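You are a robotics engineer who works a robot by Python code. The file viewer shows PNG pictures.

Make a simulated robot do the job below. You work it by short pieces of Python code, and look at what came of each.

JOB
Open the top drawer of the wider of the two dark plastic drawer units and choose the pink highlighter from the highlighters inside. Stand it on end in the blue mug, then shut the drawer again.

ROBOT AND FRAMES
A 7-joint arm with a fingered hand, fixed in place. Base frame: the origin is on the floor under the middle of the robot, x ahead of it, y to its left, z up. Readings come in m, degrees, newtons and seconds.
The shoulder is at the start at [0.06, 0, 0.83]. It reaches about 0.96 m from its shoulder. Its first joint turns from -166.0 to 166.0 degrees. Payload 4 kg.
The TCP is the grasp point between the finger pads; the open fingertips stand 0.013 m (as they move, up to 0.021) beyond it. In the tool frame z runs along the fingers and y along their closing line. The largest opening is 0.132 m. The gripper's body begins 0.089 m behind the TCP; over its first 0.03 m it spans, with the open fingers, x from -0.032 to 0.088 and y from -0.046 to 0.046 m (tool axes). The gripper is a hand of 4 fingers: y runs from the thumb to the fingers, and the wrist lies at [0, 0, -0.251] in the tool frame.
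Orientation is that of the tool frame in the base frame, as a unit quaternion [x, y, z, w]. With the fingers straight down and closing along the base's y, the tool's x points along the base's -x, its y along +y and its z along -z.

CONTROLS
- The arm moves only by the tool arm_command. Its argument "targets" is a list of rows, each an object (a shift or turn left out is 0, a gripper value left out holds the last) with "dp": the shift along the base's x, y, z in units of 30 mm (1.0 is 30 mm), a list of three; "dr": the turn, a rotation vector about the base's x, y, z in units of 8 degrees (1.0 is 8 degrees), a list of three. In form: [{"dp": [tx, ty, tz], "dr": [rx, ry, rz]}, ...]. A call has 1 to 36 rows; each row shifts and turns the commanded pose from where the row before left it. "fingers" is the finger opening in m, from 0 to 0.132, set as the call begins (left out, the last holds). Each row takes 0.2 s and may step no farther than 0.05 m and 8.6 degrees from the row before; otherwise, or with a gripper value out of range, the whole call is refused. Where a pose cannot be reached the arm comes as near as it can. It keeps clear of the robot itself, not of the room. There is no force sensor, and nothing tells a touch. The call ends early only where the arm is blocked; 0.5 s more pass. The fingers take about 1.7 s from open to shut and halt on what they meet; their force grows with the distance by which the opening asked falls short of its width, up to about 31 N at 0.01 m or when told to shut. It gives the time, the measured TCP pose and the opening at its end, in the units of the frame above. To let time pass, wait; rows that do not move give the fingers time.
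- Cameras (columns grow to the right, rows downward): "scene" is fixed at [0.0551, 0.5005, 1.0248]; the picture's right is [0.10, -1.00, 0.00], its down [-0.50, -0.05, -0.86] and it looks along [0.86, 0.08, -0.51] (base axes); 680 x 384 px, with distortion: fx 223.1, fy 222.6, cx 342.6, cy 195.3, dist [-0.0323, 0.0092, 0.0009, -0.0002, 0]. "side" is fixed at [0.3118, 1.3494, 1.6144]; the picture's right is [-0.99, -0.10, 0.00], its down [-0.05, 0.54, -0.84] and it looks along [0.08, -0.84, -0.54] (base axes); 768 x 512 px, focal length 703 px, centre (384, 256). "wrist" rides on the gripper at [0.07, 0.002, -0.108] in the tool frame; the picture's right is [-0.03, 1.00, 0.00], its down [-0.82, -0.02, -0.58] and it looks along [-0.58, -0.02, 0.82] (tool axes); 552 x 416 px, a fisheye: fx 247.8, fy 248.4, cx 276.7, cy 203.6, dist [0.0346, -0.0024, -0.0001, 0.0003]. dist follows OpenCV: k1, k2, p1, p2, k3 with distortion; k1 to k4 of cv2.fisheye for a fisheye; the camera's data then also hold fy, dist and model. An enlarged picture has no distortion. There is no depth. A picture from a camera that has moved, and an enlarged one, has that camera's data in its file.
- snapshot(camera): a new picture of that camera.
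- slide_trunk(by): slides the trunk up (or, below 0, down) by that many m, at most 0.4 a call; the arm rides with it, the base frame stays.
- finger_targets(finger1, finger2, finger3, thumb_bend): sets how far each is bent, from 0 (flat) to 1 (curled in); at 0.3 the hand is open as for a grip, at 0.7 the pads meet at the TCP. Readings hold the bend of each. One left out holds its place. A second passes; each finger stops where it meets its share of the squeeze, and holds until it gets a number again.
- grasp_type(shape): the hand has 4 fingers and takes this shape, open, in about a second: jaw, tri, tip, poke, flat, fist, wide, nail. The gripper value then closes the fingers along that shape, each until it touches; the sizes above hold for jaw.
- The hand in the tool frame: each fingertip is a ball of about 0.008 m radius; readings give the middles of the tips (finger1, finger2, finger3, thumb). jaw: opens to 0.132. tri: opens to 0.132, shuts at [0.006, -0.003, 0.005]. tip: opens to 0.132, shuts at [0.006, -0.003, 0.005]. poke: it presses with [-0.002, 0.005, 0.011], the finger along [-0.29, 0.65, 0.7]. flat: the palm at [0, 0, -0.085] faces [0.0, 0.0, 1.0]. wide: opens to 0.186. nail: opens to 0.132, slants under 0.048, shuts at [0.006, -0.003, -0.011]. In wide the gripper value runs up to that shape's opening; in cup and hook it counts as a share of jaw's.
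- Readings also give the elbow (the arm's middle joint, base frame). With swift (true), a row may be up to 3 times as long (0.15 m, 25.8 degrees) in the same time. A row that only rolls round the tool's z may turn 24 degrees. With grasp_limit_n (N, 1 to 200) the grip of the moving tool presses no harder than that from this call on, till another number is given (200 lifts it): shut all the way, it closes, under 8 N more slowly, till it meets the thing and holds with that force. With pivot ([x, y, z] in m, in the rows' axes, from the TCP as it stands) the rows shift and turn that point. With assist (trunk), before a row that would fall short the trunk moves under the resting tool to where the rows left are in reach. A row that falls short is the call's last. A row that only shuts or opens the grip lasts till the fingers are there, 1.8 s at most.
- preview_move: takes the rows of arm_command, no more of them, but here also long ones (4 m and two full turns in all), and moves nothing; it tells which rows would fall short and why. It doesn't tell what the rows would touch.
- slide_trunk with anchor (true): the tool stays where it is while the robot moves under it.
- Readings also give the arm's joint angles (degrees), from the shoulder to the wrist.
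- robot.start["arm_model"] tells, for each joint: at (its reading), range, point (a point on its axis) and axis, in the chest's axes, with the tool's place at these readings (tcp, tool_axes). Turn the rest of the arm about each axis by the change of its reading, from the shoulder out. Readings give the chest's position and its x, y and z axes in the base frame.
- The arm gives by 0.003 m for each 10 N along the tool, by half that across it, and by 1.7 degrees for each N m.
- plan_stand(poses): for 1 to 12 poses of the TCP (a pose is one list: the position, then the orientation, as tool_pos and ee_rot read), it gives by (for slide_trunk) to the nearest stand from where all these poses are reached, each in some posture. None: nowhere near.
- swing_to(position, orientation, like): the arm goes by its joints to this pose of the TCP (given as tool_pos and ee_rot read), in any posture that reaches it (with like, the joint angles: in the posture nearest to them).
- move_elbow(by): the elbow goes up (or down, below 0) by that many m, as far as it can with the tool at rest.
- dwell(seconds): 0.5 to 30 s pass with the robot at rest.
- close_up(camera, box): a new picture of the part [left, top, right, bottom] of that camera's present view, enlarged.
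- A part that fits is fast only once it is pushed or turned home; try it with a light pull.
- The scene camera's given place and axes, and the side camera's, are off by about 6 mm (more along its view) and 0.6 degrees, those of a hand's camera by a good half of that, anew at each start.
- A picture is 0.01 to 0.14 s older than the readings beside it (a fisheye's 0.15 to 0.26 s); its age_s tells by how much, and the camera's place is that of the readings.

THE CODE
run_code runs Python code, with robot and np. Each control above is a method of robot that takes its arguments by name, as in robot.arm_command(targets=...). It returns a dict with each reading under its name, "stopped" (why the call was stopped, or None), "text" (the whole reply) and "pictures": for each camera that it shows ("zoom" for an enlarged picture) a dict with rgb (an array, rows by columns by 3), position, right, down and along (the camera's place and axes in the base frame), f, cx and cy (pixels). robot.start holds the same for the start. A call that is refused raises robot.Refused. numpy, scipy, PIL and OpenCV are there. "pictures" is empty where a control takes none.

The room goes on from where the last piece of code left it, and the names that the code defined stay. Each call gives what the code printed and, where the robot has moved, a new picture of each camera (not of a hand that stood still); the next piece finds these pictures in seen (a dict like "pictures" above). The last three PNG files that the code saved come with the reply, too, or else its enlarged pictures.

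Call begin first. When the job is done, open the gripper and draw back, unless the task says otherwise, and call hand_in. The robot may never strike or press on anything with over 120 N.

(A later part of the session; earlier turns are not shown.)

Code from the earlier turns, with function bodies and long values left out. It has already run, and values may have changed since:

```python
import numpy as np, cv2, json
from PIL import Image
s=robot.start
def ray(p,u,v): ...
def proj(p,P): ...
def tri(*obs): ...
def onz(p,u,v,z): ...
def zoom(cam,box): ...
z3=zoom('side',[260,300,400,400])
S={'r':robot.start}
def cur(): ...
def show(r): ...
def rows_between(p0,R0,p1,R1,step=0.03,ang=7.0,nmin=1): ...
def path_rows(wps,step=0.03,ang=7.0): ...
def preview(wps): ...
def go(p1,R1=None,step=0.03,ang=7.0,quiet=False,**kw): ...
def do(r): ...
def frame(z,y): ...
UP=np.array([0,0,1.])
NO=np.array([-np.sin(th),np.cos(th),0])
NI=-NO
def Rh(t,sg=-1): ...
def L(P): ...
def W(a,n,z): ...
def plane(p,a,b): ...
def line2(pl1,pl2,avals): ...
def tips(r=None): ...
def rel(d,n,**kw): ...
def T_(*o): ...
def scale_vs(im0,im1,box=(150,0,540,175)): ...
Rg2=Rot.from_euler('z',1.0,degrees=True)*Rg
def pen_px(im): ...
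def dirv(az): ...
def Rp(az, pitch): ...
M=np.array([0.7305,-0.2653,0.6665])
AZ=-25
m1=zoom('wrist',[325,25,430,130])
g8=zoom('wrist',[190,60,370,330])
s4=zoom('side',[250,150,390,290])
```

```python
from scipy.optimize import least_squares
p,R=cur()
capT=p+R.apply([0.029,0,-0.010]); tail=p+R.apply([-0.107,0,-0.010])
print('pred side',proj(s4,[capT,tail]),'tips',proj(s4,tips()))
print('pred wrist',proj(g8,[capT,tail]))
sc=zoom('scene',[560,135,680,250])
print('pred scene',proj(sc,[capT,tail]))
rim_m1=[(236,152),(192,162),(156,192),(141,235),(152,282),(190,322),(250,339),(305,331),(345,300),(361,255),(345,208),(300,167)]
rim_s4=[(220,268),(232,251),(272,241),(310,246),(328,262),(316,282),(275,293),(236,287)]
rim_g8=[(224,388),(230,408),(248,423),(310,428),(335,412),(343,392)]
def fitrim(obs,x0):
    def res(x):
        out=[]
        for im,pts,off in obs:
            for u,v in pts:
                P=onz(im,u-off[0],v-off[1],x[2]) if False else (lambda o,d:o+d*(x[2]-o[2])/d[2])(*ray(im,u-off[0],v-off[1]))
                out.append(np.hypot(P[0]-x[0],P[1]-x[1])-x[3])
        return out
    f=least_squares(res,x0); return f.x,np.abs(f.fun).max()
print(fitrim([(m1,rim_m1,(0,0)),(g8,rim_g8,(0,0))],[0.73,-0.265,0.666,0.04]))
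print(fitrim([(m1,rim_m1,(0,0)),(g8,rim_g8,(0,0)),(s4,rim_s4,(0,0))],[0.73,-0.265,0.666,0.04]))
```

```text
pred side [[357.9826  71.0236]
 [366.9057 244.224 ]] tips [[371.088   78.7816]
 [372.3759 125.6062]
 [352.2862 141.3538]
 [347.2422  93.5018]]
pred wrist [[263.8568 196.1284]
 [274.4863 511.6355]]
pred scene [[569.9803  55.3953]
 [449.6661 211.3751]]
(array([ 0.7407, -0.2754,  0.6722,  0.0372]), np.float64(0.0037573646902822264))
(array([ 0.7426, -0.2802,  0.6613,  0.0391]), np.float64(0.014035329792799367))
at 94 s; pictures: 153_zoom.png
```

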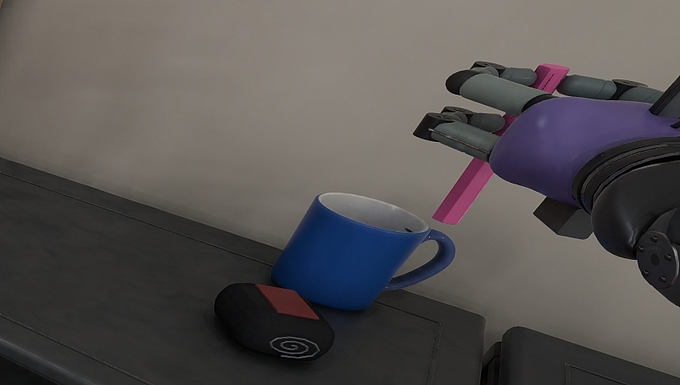

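```python
oS=np.array([13,9]); oC=np.array([-11,11])
def TS(us,uc,*more):
    return tri((s4,*(np.array(us)-oS)),(sc,*(np.array(uc)-oC)),*more)
print('rim c',TS((274,267),(374,213)), TS((274,267),(374,213),(m1,251,245)))
print('cap',TS((370,81),(554,67)),capT,'tail',TS((383,251),(446,221)),tail)
print('groove corner',TS((361,329),(441,323)),TS((361,329),(441,323),(m1,340,432)),tri((m1,340,432),(g8,440,470)))
print('spot',TS((296,262),(408,230),(m1,322,261),(g8,333,389)))
rim_sc=[(317,197),(335,192),(375,197),(410,211),(431,229),(415,236),(370,227),(335,213)]
print(fitrim([(m1,rim_m1,(0,0)),(g8,rim_g8,(0,0)),(s4,rim_s4,oS),(sc,rim_sc,oC)],[0.73,-0.265,0.666,0.04]))
```

```text
rim c (array([ 0.7401, -0.2749,  0.6699]), [0.0018, 0.0018]) (array([ 0.7409, -0.2768,  0.6693]), [0.0022, 0.0015, 0.0008])
cap (array([ 0.6494, -0.2251,  0.8473]), [0.0004, 0.0004]) [ 0.6489 -0.2269  0.8476] tail (array([ 0.6476, -0.2279,  0.7139]), [0.0009, 0.0009]) [ 0.6499 -0.2268  0.7116]
groove corner (array([ 0.6935, -0.3454,  0.5771]), [0.0021, 0.0021]) (array([ 0.695 , -0.3488,  0.5757]), [0.0027, 0.0018, 0.001]) (array([ 0.7384, -0.4585,  0.4584]), [0.0056, 0.0056])
spot (array([ 0.7345, -0.3106,  0.6562]), [0.0039, 0.0012, 0.0024, 0.005])
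(array([ 0.7414, -0.2752,  0.671 ,  0.0387]), np.float64(0.008330157844630218))
at 94 s; pictures: none, as the robot has not moved
```

```python
M=np.array([0.7405,-0.2755,0.670]); dA=dirv(AZ)
Rm=Rp(AZ,82)
tail_t=np.array([-0.106,0,-0.0125])
def tcp_for_tail(P): return np.array(P)-Rm.apply(tail_t)
Pt=M+dA*0.006+UP*0.02
r=go(tcp_for_tail(Pt),Rm,step=0.012,ang=2)
g9=zoom('wrist',[190,60,370,330]); print(pen_px(g9))
s5=zoom('side',[240,150,360,270])
sc5=zoom('scene',[560,135,660,240])
```

```text
t 96.8 stop None pos [0.7704, -0.2897, 0.7912] q [0.737, -0.163, 0.64, 0.144] w 0.0135 
 j [-3.0, 50.4, -34.5, 97.6, 0.6, -43.4, 115.6] elbow [0.3614, -0.0042, 1.0411] trunk [-0.275, 0.315]
((np.float64(263.0), np.int64(178)), (np.float64(278.3), np.int64(518)))
at 97 s; pictures: scene, wrist, side, 155_zoom.png, 156_zoom.png, 157_zoom.png
```

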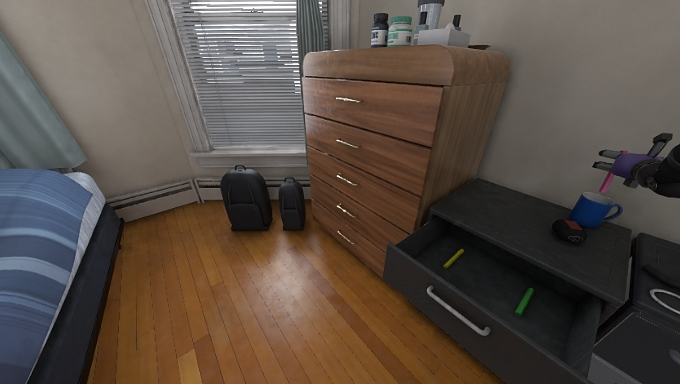

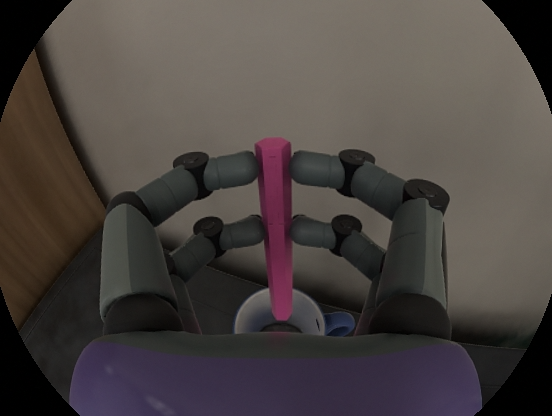

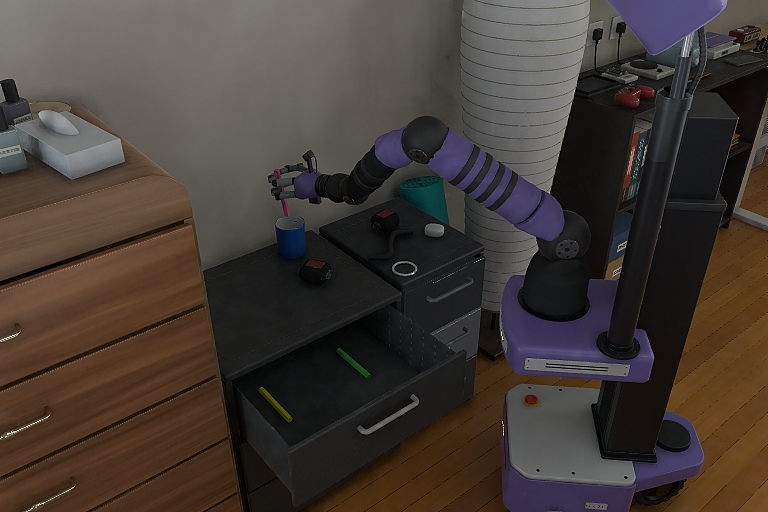

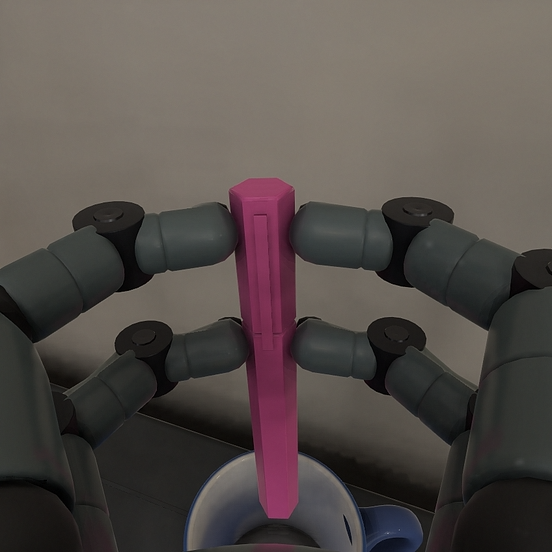

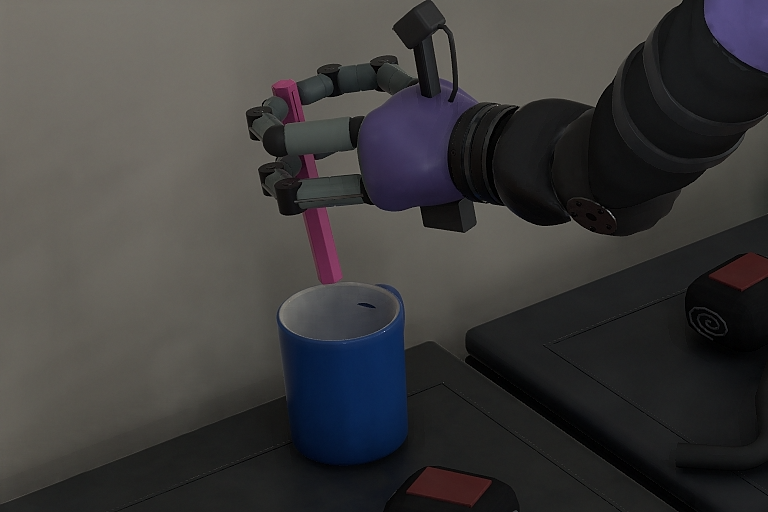

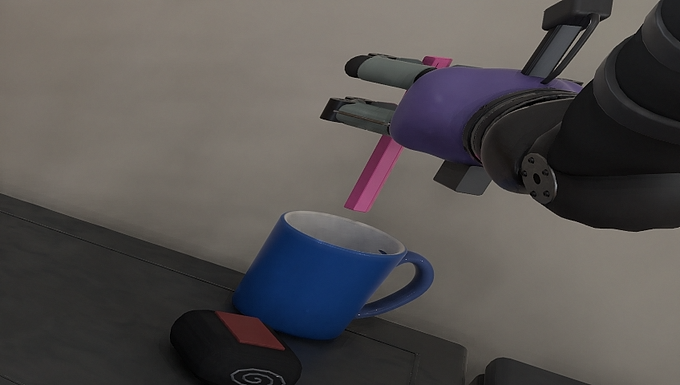

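```python
tt=tri((s5,330,278),(sc5,358,207)); mm=tri((s5,339,311),(sc5,344,232)); cc=tri((s5,284,85),(sc5,437,59))
lat=np.cross(UP,dA)
def rel3(v): return np.array([v@dA,v@lat,v[2]]).round(4)
print(tt,mm,'tail-mug',rel3(tt[0]-mm[0]),'cap-tail',rel3(cc[0]-tt[0]))
r=rel(-UP*0.065,10)
g9=zoom('wrist',[170,100,390,335]); 
s5=zoom('side',[240,170,350,275])
sc5=zoom('scene',[560,150,650,240])
```

```text
(array([ 0.7343, -0.2639,  0.6893]), [0.0015, 0.0015]) (array([ 0.7297, -0.2615,  0.6667]), [0.0018, 0.0018]) tail-mug [ 0.0052 -0.0002  0.0226] cap-tail [0.0228 0.0016 0.1272]
t 99.2 stop None pos [0.769, -0.2886, 0.729] q [0.737, -0.164, 0.64, 0.144] w 0.0135 
 j [-2.2, 58.1, -33.2, 96.7, 4.5, -49.2, 115.5] elbow [0.3905, -0.0071, 0.9989] trunk [-0.275, 0.315]
at 99 s; pictures: scene, wrist, side, 160_zoom.png, 161_zoom.png, 162_zoom.png
```

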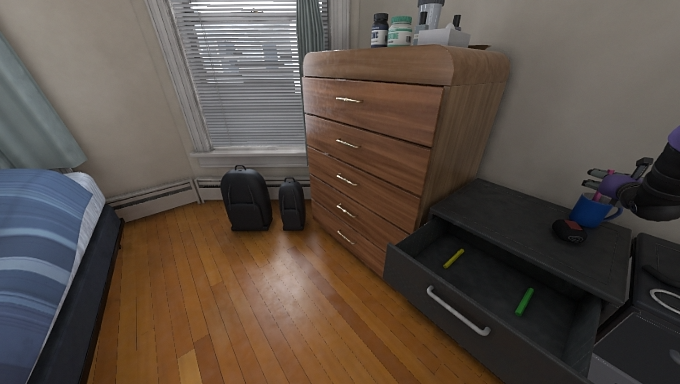

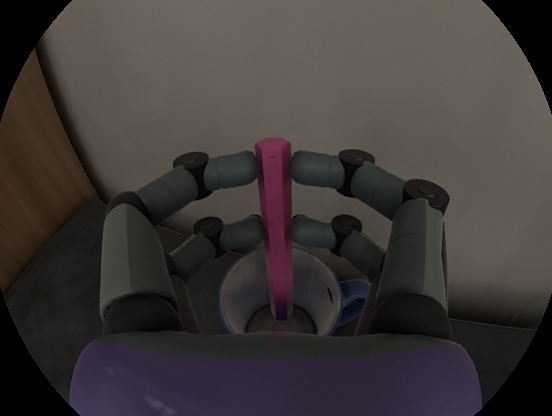

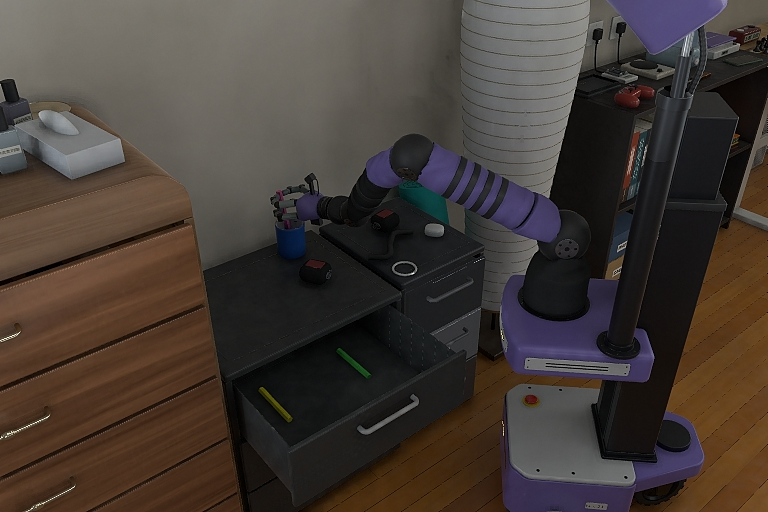

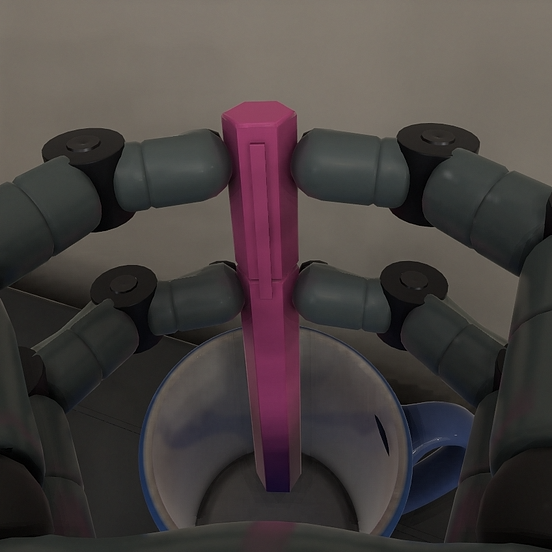

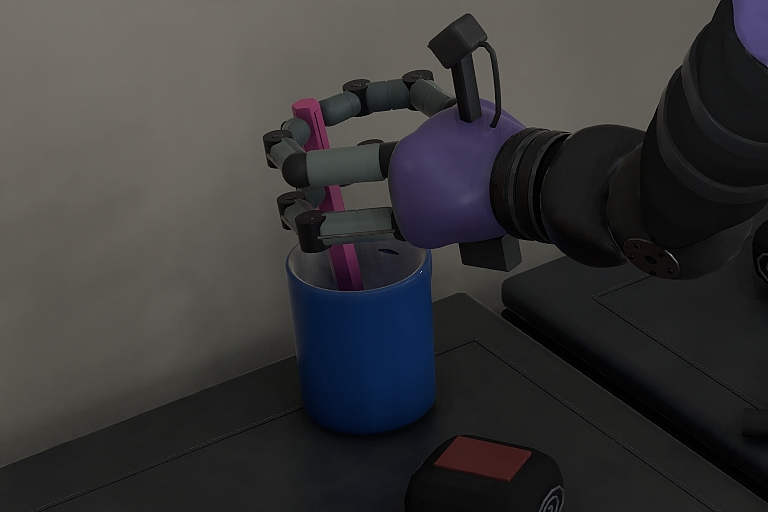

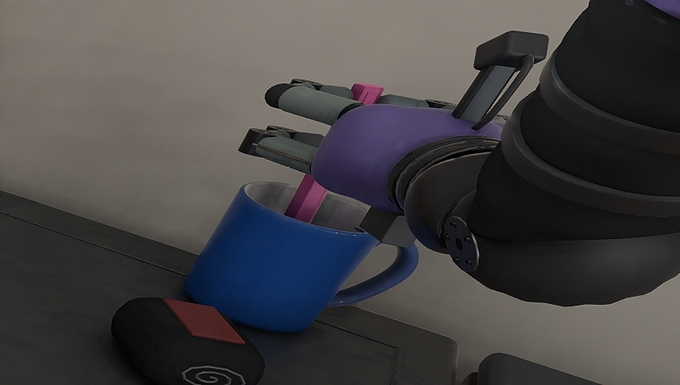

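```python
p,R=cur()
r=rel(-UP*(p[2]-0.702),7)
T=tips(); print('tips',[rel3(t-M) for t in T])
g9=zoom('wrist',[170,100,390,335]); 
s5=zoom('side',[250,180,340,270])
sc5=zoom('scene',[560,165,640,240])
```

```text
t 100.9 stop None pos [0.7694, -0.2895, 0.6996] q [0.736, -0.164, 0.64, 0.145] w 0.0134 
 j [-1.4, 61.4, -32.1, 95.5, 6.2, -51.3, 114.9] elbow [0.3992, -0.0137, 0.9814] trunk [-0.275, 0.315]
tips [array([ 0.0234, -0.0134,  0.0491]), array([ 0.0179, -0.0141,  0.0134]), array([0.0188, 0.0128, 0.0133]), array([0.0237, 0.0146, 0.0494])]
at 101 s; pictures: scene, wrist, side, 165_zoom.png, 166_zoom.png, 167_zoom.png
```

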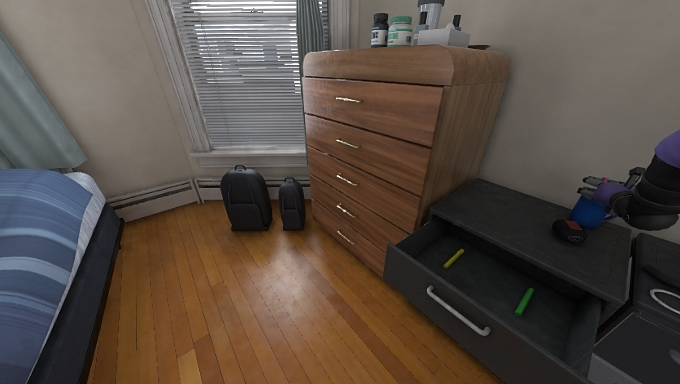

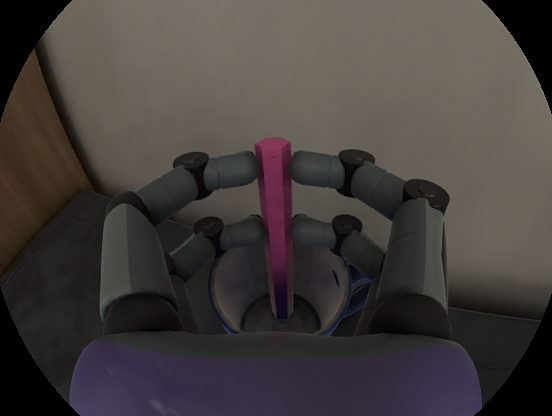

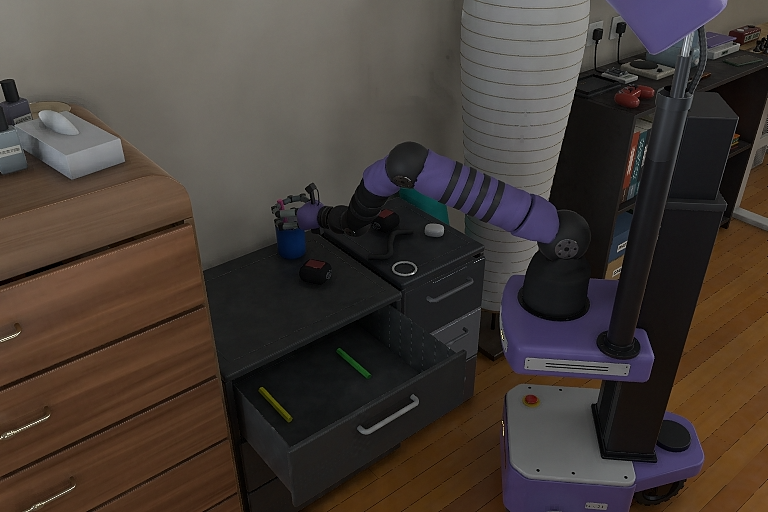

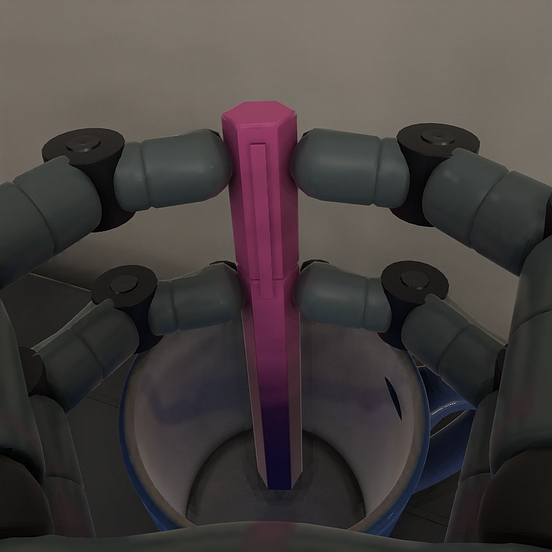

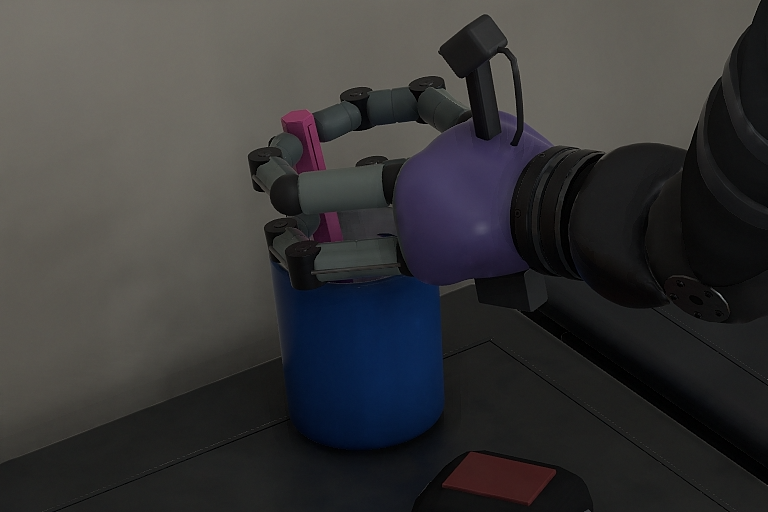

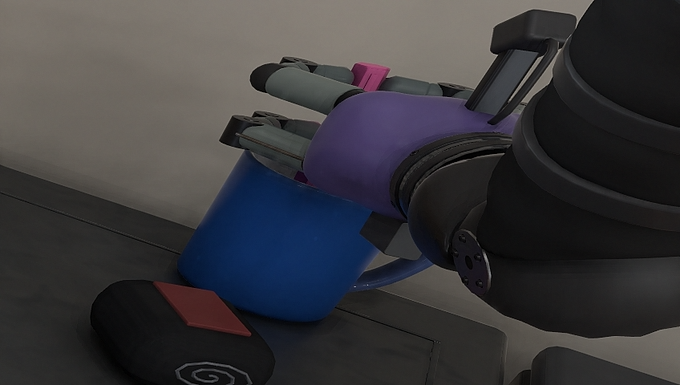

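```python
r=robot.arm_command(targets=[{'dp':[0,0,0]}],fingers=0.021); S['r']=r
r=robot.dwell(seconds=1.5); S['r']=r
print(r['grip_width'],r['fingertips'])
g9=zoom('wrist',[170,100,390,335]); 
s5=zoom('side',[250,180,340,270])
```

```text
0.0205 [[0.0188, 0.0181, -0.0106], [-0.0185, 0.0184, -0.0112], [-0.0178, -0.0183, -0.011], [0.0189, -0.018, -0.0108]]
at 104 s; pictures: scene, wrist, side, 171_zoom.png, 172_zoom.png
```

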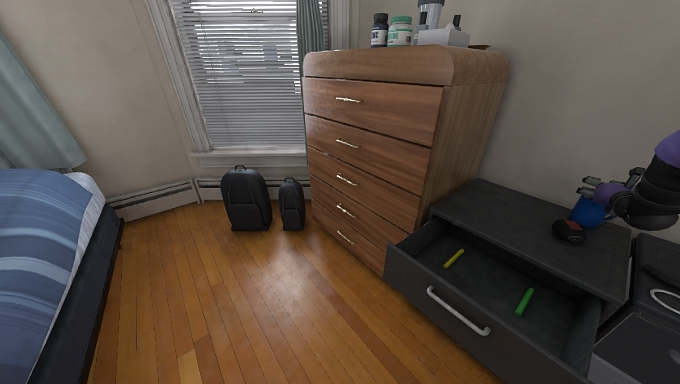

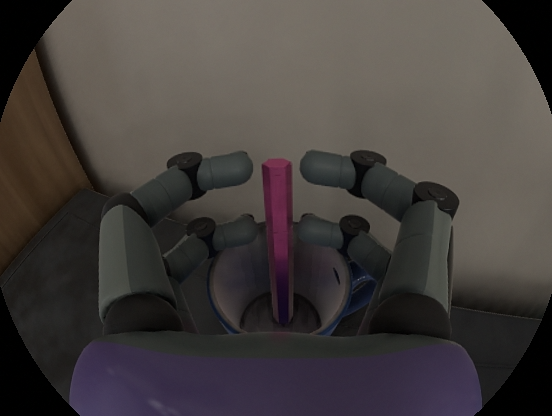

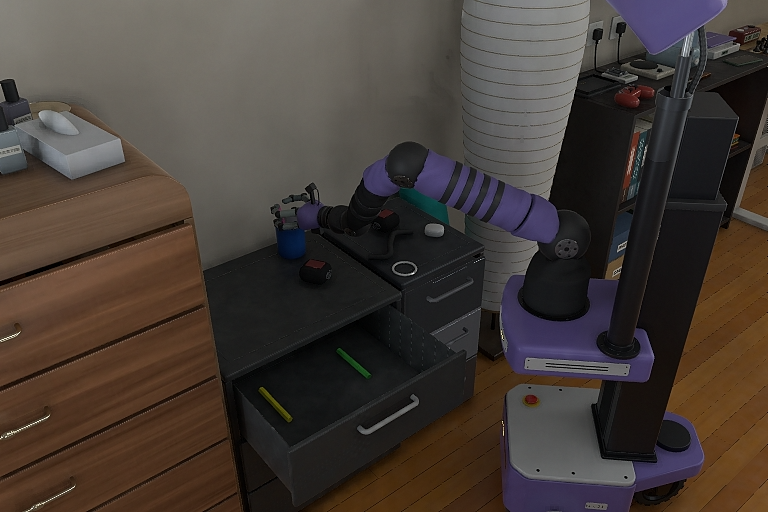

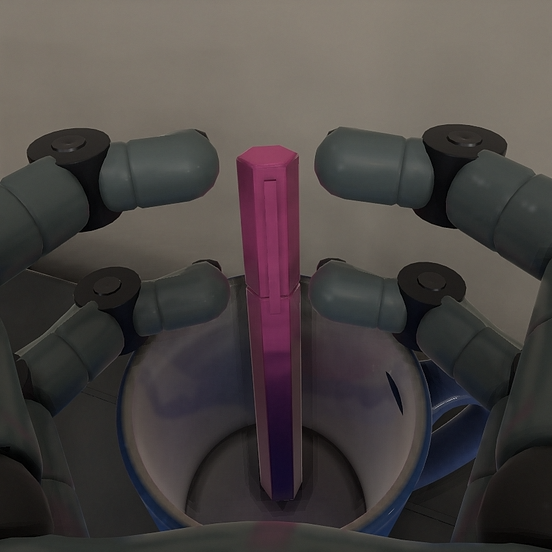

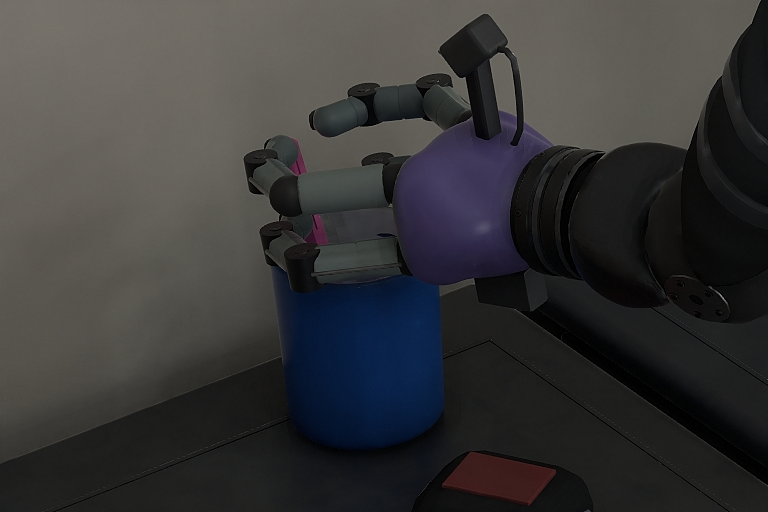

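```python
r=rel(UP*0.008-dA*0.003,3,fingers=0.042)
r=rel(UP*0.05-dA*0.025,8)
r=rel(UP*0.04-dA*0.08,6)
g9=zoom('wrist',[190,160,390,335]); 
s5=zoom('side',[250,180,340,270])
sc5=zoom('scene',[560,165,640,240])
```

```text
t 104.5 stop None pos [0.7673, -0.2886, 0.7079] q [0.737, -0.163, 0.64, 0.144] w 0.0402 
 j [-1.6, 60.1, -32.1, 96.5, 5.7, -51.1, 114.8] elbow [0.3983, -0.0093, 0.9859] trunk [-0.275, 0.315]
t 106.4 stop None pos [0.7442, -0.2767, 0.7578] q [0.737, -0.163, 0.64, 0.144] w 0.0407 
 j [-4.1, 51.8, -33.9, 103.9, 3.1, -50.4, 114.5] elbow [0.3686, 0.0005, 1.0352] trunk [-0.275, 0.315]
t 108.0 stop None pos [0.6722, -0.2445, 0.7983] q [0.737, -0.163, 0.64, 0.144] w 0.0407 
 j [-9.6, 39.7, -36.5, 121.0, 1.8, -55.6, 111.6] elbow [0.3194, 0.0202, 1.0941] trunk [-0.275, 0.315]
at 108 s; pictures: scene, wrist, side, 177_zoom.png, 178_zoom.png, 179_zoom.png
```

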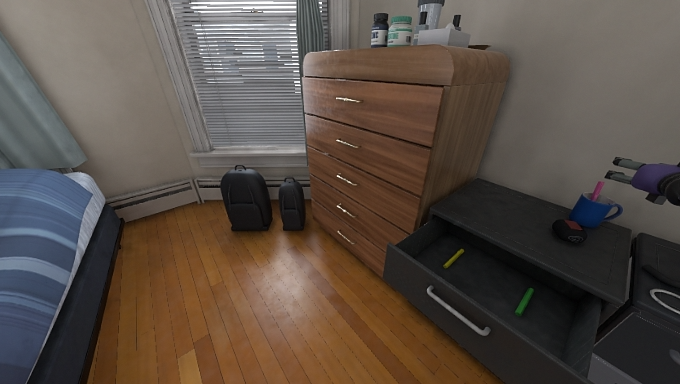

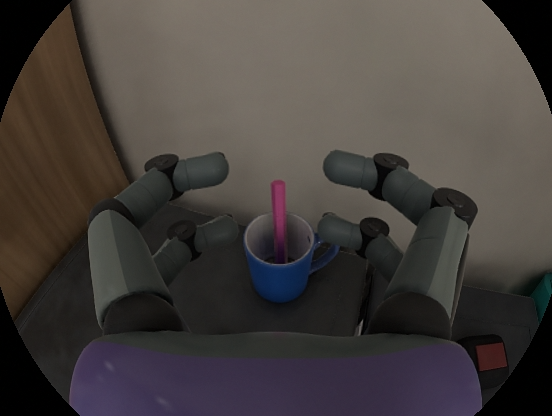

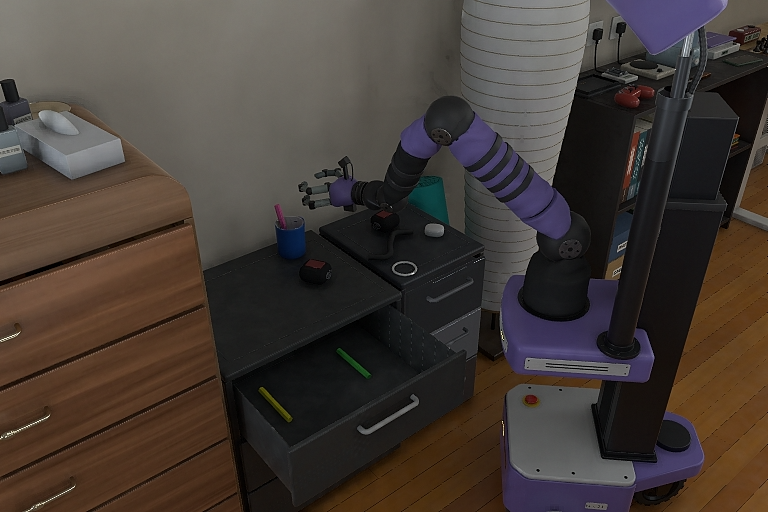

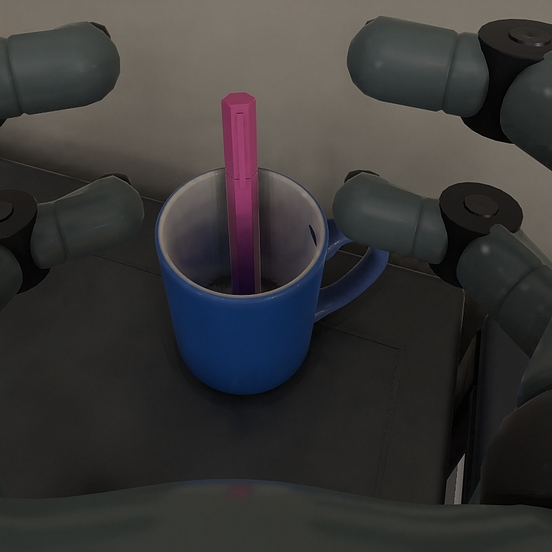

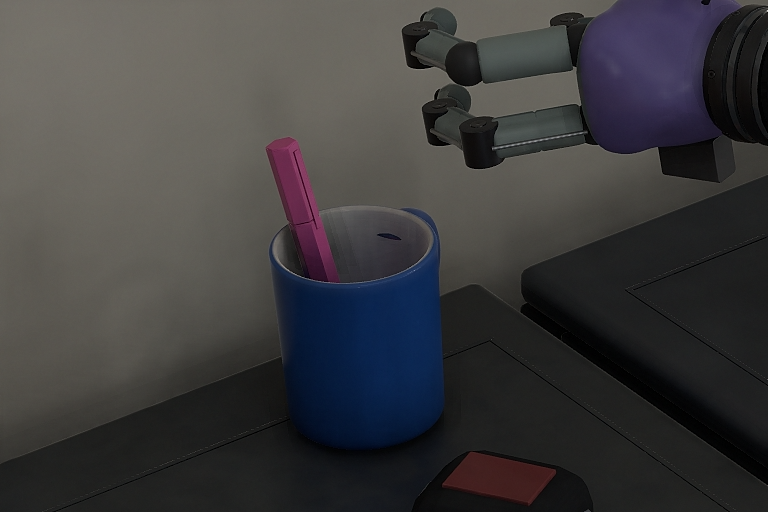

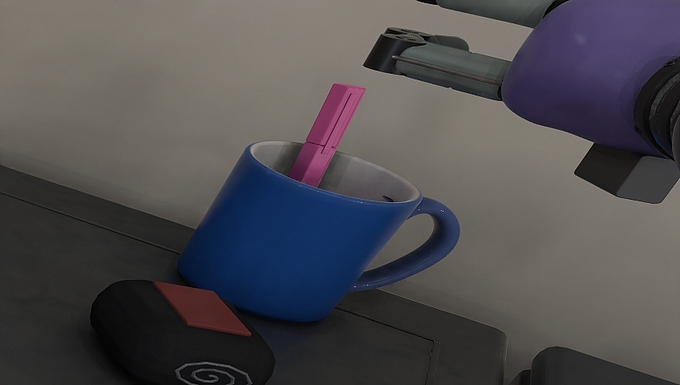

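```python
r=go(np.array([0.61,-0.06,0.81]),Rp(AZ,45),step=0.025,ang=5)
r=go(W(-0.02,0.10,0.74),Rp(AZ,0),step=0.025,ang=5)
r=robot.grasp_type(shape='jaw'); S['r']=r
r=go(W(0,0.13,0.73),Rp(100,0),fingers=0.035,grasp_limit_n=200)
r=go(W(0,0.14,0.73),Rh(90))
preview([(W(0,0.29,0.68),Rh(30)),(W(0,0.28,0.498),Rh(5)),(W(0,-0.016,0.498),None)])
```

```text
t 110.2 stop None pos [0.6099, -0.0588, 0.8083] q [0.903, -0.2, 0.371, 0.08] w 0.0407 
 j [-54.4, 24.0, -63.5, 119.2, 24.3, 8.1, 93.5] elbow [0.1831, 0.1151, 1.1615] trunk [-0.275, 0.315]
t 112.9 stop None pos [0.481, 0.1507, 0.7416] q [0.976, -0.218, 0.003, 0.002] w 0.0407 
 j [-62.3, 30.0, -56.0, 107.5, 28.9, 58.0, 108.9] elbow [0.183, 0.1637, 1.1384] trunk [-0.275, 0.315]
t 117.8 stop None pos [0.48, 0.1863, 0.7308] q [0.642, 0.767, 0.003, 0.003] w 0.0349 
 j [-43.7, 24.0, -24.8, 106.1, 12.2, 52.1, 3.1] elbow [0.2022, 0.1155, 1.1544] trunk [-0.275, 0.315]
t 121.8 stop None pos [0.4703, 0.1936, 0.7299] q [-0.377, 0.926, 0.0, 0.002] w 0.0349 
 j [-23.6, 21.6, 2.0, 107.1, -1.0, 51.1, -108.1] elbow [0.216, 0.0696, 1.1592] trunk [-0.275, 0.315]
every row is in reach
fingertips at the last pose, as now bent (base frame): [[0.568, 0.068, 0.473], [0.594, 0.093, 0.473], [0.597, 0.09, 0.523], [0.571, 0.065, 0.523]]
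at 122 s; pictures: scene, wrist, side
```

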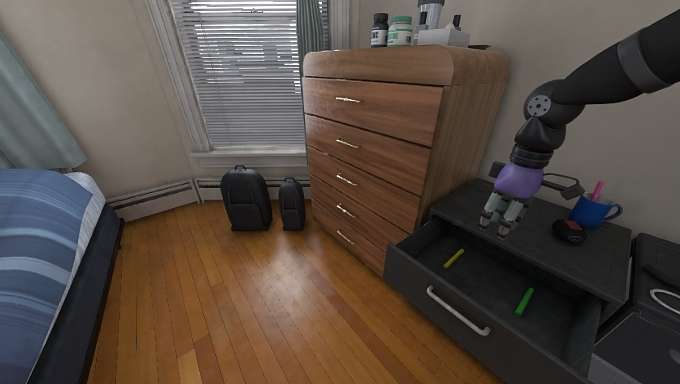

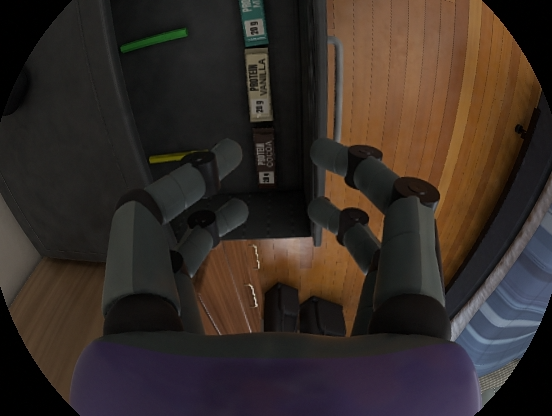

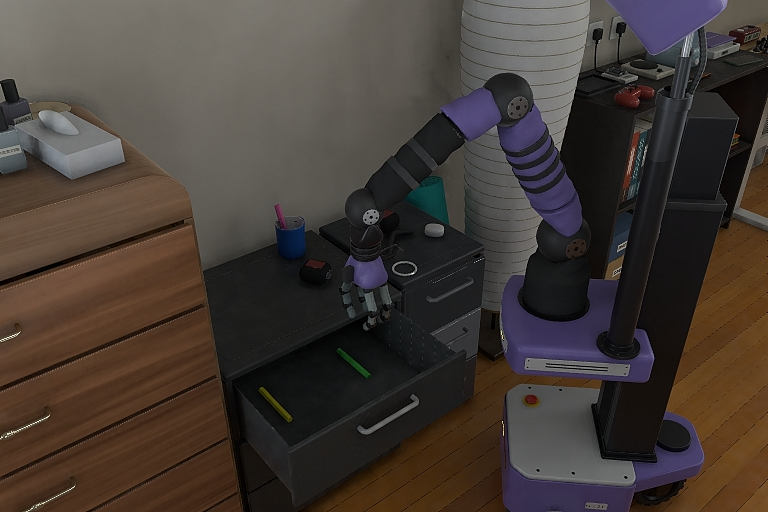

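```python
r=go(W(0,0.29,0.68),Rh(30))
r=go(W(-0.001,0.28,0.498),Rh(5),step=0.02)
r=go(W(-0.001,0.245,0.498),Rh(5),step=0.012)
print(L(r['tool_pos']))
w5=zoom('wrist',[190,25,370,260])
```

```text
t 124.2 stop None pos [0.3667, 0.3018, 0.6806] q [-0.322, 0.802, -0.465, 0.191] w 0.0349 
 j [-81.1, 44.3, -12.8, 105.7, -46.2, 71.4, -32.4] elbow [0.1139, 0.2789, 1.0665] trunk [-0.275, 0.315]
t 126.6 stop None pos [0.3717, 0.2929, 0.4979] q [-0.276, 0.684, -0.626, 0.253] w 0.0349 
 j [-84.4, 85.4, -14.6, 81.0, -46.9, 82.9, -20.0] elbow [0.106, 0.3712, 0.825] trunk [-0.275, 0.315]
t 127.6 stop None pos [0.3954, 0.27, 0.4975] q [-0.278, 0.684, -0.626, 0.252] w 0.0349 
 j [-82.5, 84.9, -16.2, 84.7, -48.9, 78.8, -18.6] elbow [0.1181, 0.3679, 0.8287] trunk [-0.275, 0.315]
[-0.001   0.2465  0.4975]
at 128 s; pictures: scene, wrist, side, 191_zoom.png
```

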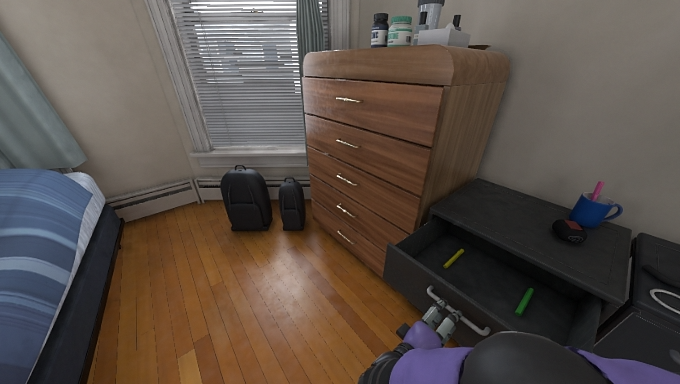

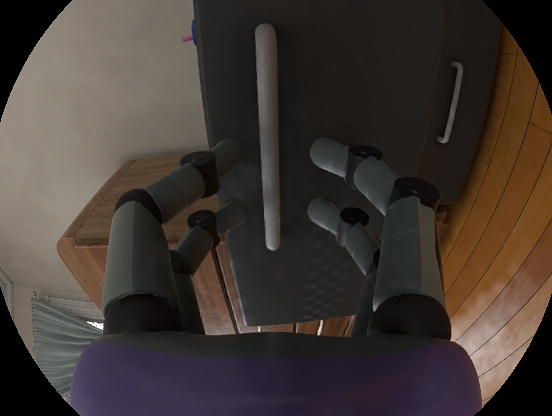

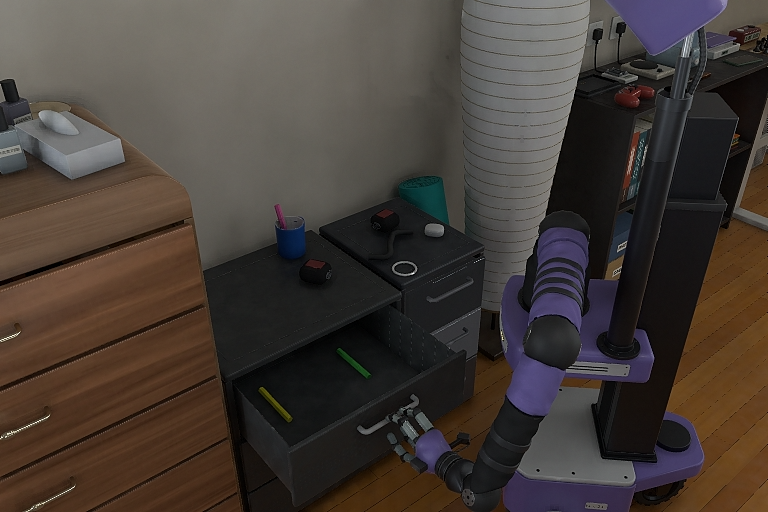

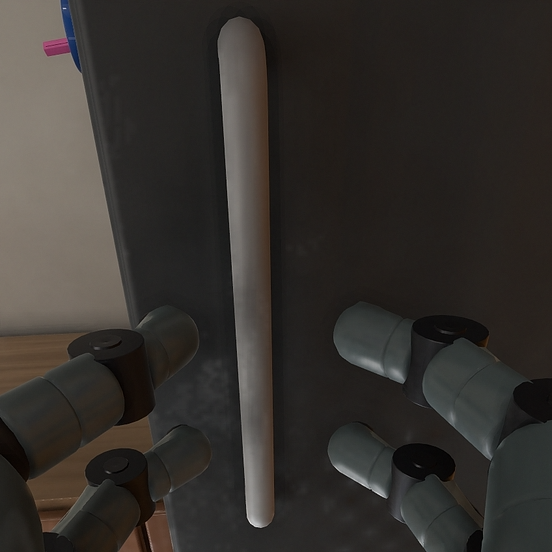

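```python
r=go(W(-0.001,0.205,0.499),Rh(5),step=0.005)
r=go(W(-0.001,0.0,0.499),Rh(5),step=0.008)
print(L(r['tool_pos']),r['fingertips'])
w5=zoom('wrist',[190,25,370,260])
z=zoom('side',[280,310,400,420])
```

```text
t 129.7 stop None pos [0.4234, 0.2409, 0.5004] q [-0.281, 0.683, -0.624, 0.254] w 0.0353 
 j [-81.1, 83.0, -19.2, 90.7, -51.5, 73.4, -17.0] elbow [0.1273, 0.3629, 0.8294] trunk [-0.275, 0.315]
t 135.4 stop None pos [0.5659, 0.0906, 0.4975] q [-0.278, 0.681, -0.627, 0.256] w 0.0356 
 j [-66.8, 88.3, -32.4, 96.5, -67.1, 53.6, -8.5] elbow [0.226, 0.3309, 0.7972] trunk [-0.272, 0.318]
[-0.0039 -0.001   0.4975] [[0.018, 0.0256, 0.0051], [-0.0181, 0.0254, 0.0049], [-0.0186, -0.0241, 0.0052], [0.0185, -0.026, 0.0047]]
at 135 s; pictures: scene, wrist, side, 195_zoom.png, 196_zoom.png
```

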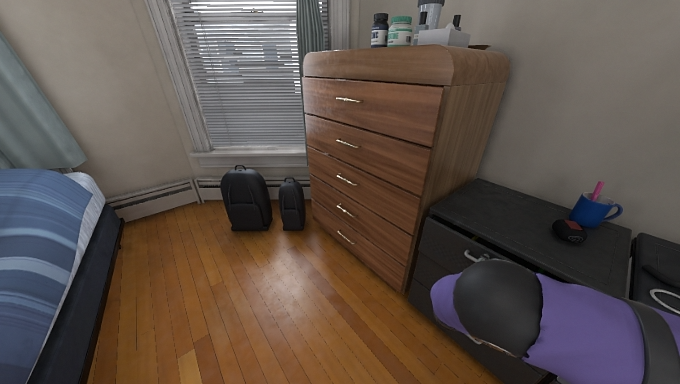

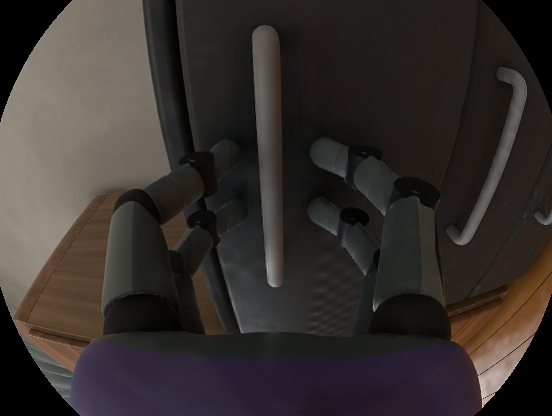

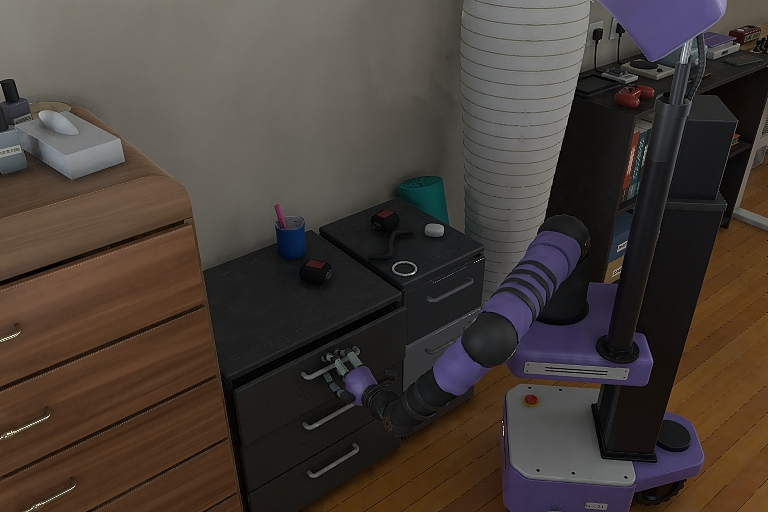

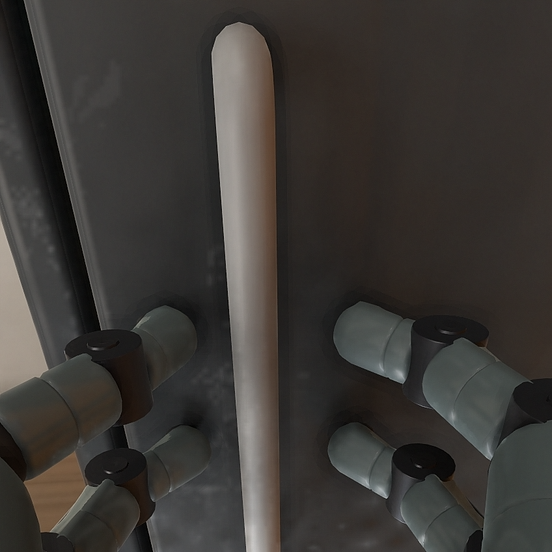

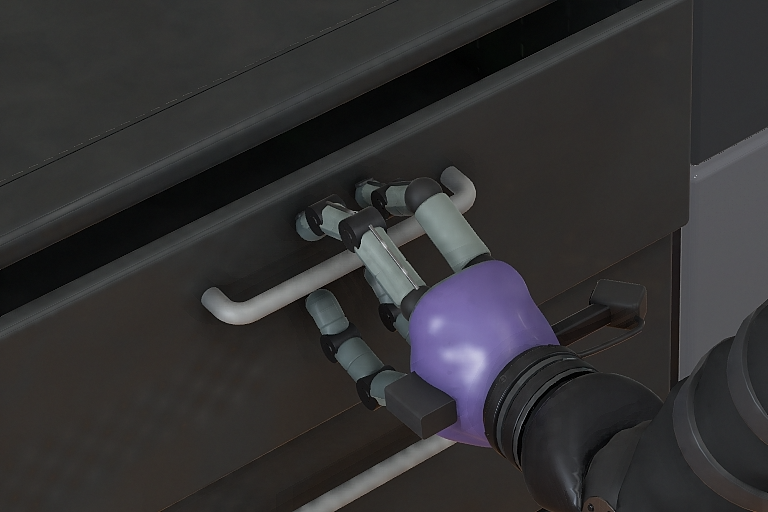

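```python
def post(im):
    g=im['rgb'].astype(float).mean(2)[250:335,175:250]; m=g>72
    ys,xs=np.where(m); return xs.min()+175, ys.max()+250
g=z['rgb'].astype(float).mean(2)
tpl=z['rgb'][280:330,195:255].copy()
def loc(im):
    res=cv2.matchTemplate(im['rgb'][240:350,160:280],tpl,cv2.TM_CCOEFF_NORMED); _,mx,_,l=cv2.minMaxLoc(res); return l[0]+160-195,l[1]+240-280,round(mx,2)
last=loc(z); print(last)
for i in range(7):
    r=robot.arm_command(targets=[{'dp':(NI*0.003/0.03).tolist()},{'dp':[0,0,0]},{'dp':[0,0,0]}]); S['r']=r
    zz=zoom('side',[280,310,400,420]); l=loc(zz); print(L(r['tool_pos']),l,r['stopped'])
    if abs(l[0]-last[0])+abs(l[1]-last[1])<=2: break
    last=l
```

```text
(0, 0, 1.0)
[-0.0037 -0.0051  0.4968] (-3, -3, 0.99) None
[-0.0021 -0.0086  0.4975] (-7, -7, 0.99) None
[-0.0023 -0.0099  0.4965] (-9, -9, 0.99) None
[-0.0017 -0.0137  0.4972] (-13, -12, 0.99) None
[-0.0015 -0.0161  0.4987] (-16, -15, 0.98) None
[-0.0015 -0.0165  0.4987] (-16, -15, 0.98) None
at 140 s; pictures: scene, wrist, side, 205_zoom.png, 207_zoom.png, 209_zoom.png
```

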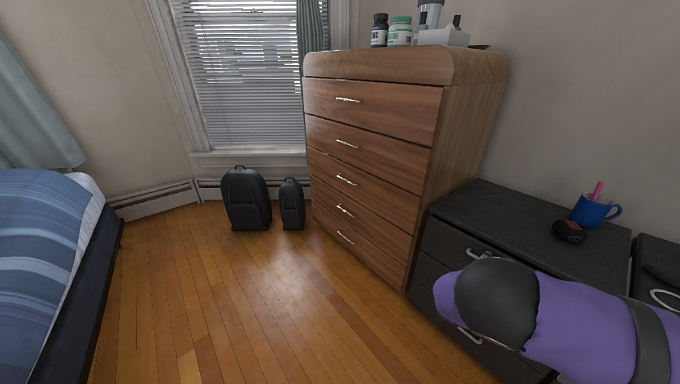

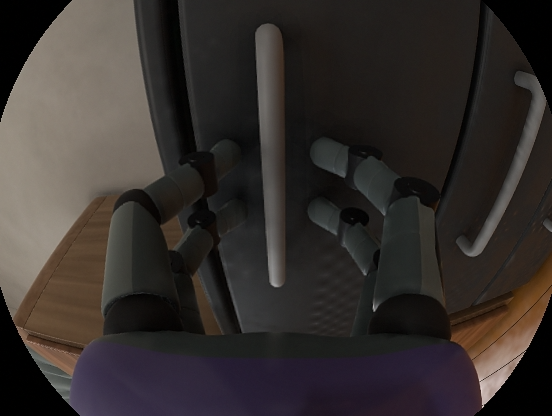

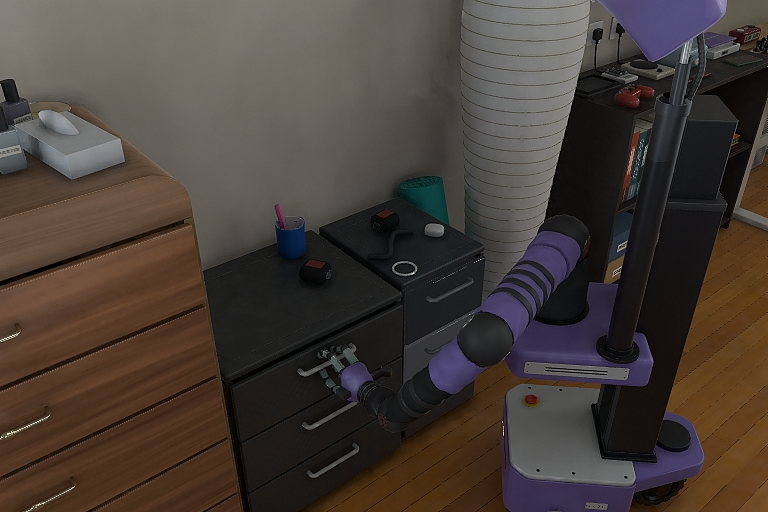

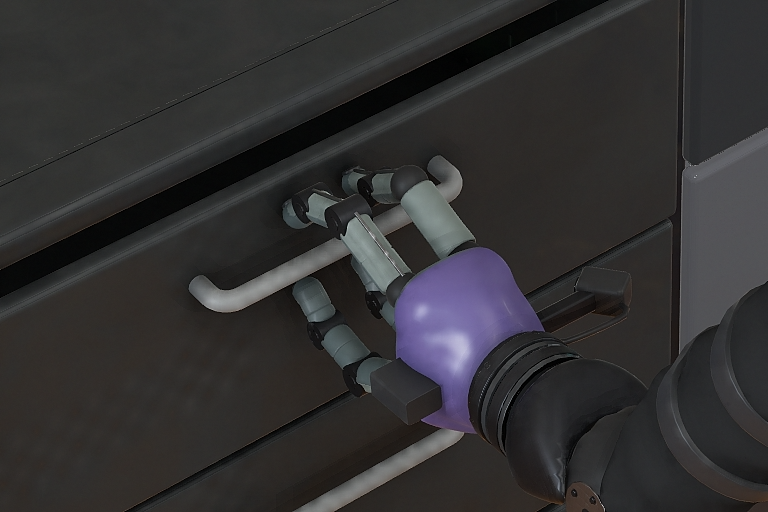

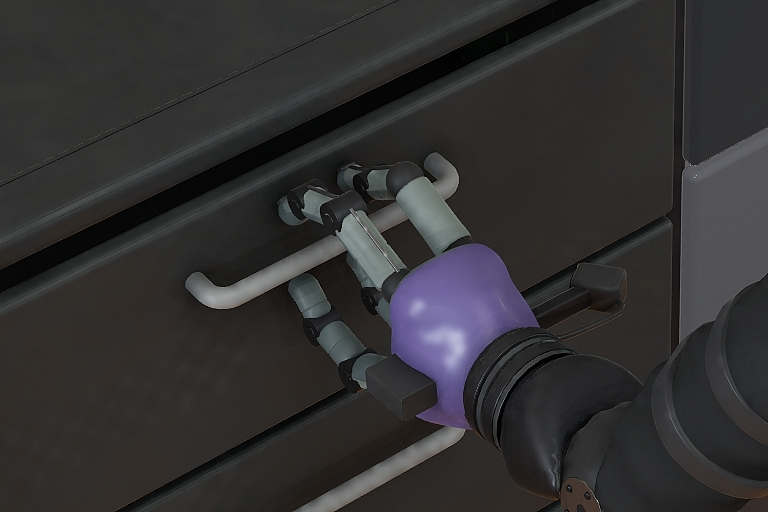

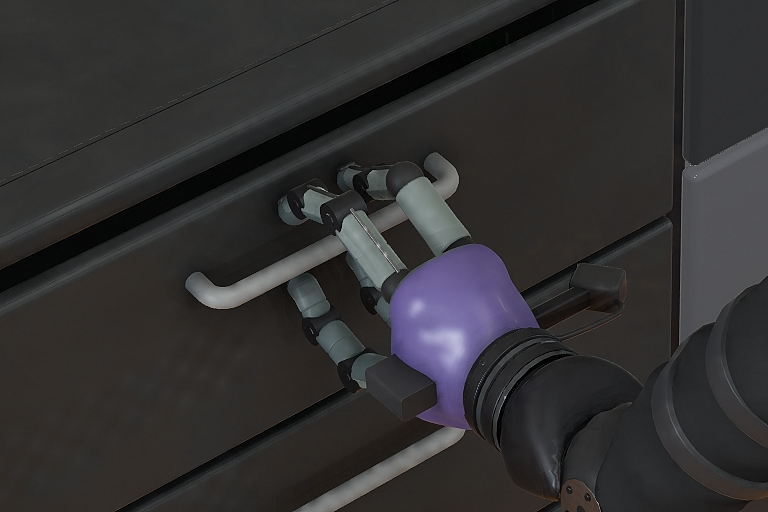

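```python
r=rel(NO*0.07,7)
r=go(W(0,0.16,0.62),Rh(25),fingers=0.132)
r=go(np.array([0.41,0.27,0.85]),Rh(70))
r=robot.dwell(seconds=3); S['r']=r
f1=zoom('side',[260,300,400,400])
f2=zoom('side',[240,190,380,300])
sd1=robot.snapshot(camera='side')['pictures']['side']['rgb']; sd0=s['pictures']['side']['rgb']
t0=z3['rgb'][340:400,210:300]
res=cv2.matchTemplate(f1['rgb'][310:430,180:330],t0,cv2.TM_CCOEFF_NORMED); _,mx,_,l=cv2.minMaxLoc(res); print('handle shift px',l[0]-30,l[1]-30,mx)
d=np.abs(cv2.GaussianBlur(sd1,(3,3),0).astype(int)-cv2.GaussianBlur(sd0,(3,3),0).astype(int)).max(2)
Image.fromarray(np.clip(d*5,0,255).astype(np.uint8)).save('diff.png')
Image.fromarray(np.hstack([f1['rgb'],f2['rgb']])).save('final.png')
```

```text
t 141.8 stop None pos [0.5304, 0.1291, 0.4988] q [-0.278, 0.682, -0.627, 0.256] w 0.0355 
 j [-70.6, 86.3, -28.6, 96.7, -63.1, 58.4, -10.5] elbow [0.2006, 0.343, 0.81] trunk [-0.264, 0.326]
t 143.5 stop None pos [0.4565, 0.2096, 0.6189] q [-0.318, 0.782, -0.498, 0.2] w 0.1306 
 j [-74.6, 53.7, -21.6, 112.2, -57.5, 55.9, -25.3] elbow [0.1567, 0.3023, 1.0177] trunk [-0.272, 0.318]
t 146.4 stop None pos [0.41, 0.2681, 0.8493] q [-0.37, 0.912, -0.162, 0.068] w 0.1307 
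 j [-54.9, 13.2, -7.3, 100.0, -19.8, 69.2, -79.0] elbow [0.136, 0.0952, 1.1779] trunk [-0.272, 0.318]
handle shift px -2 1 0.9934119582176208
at 149 s; pictures: scene, wrist, side, diff.png, final.png
```

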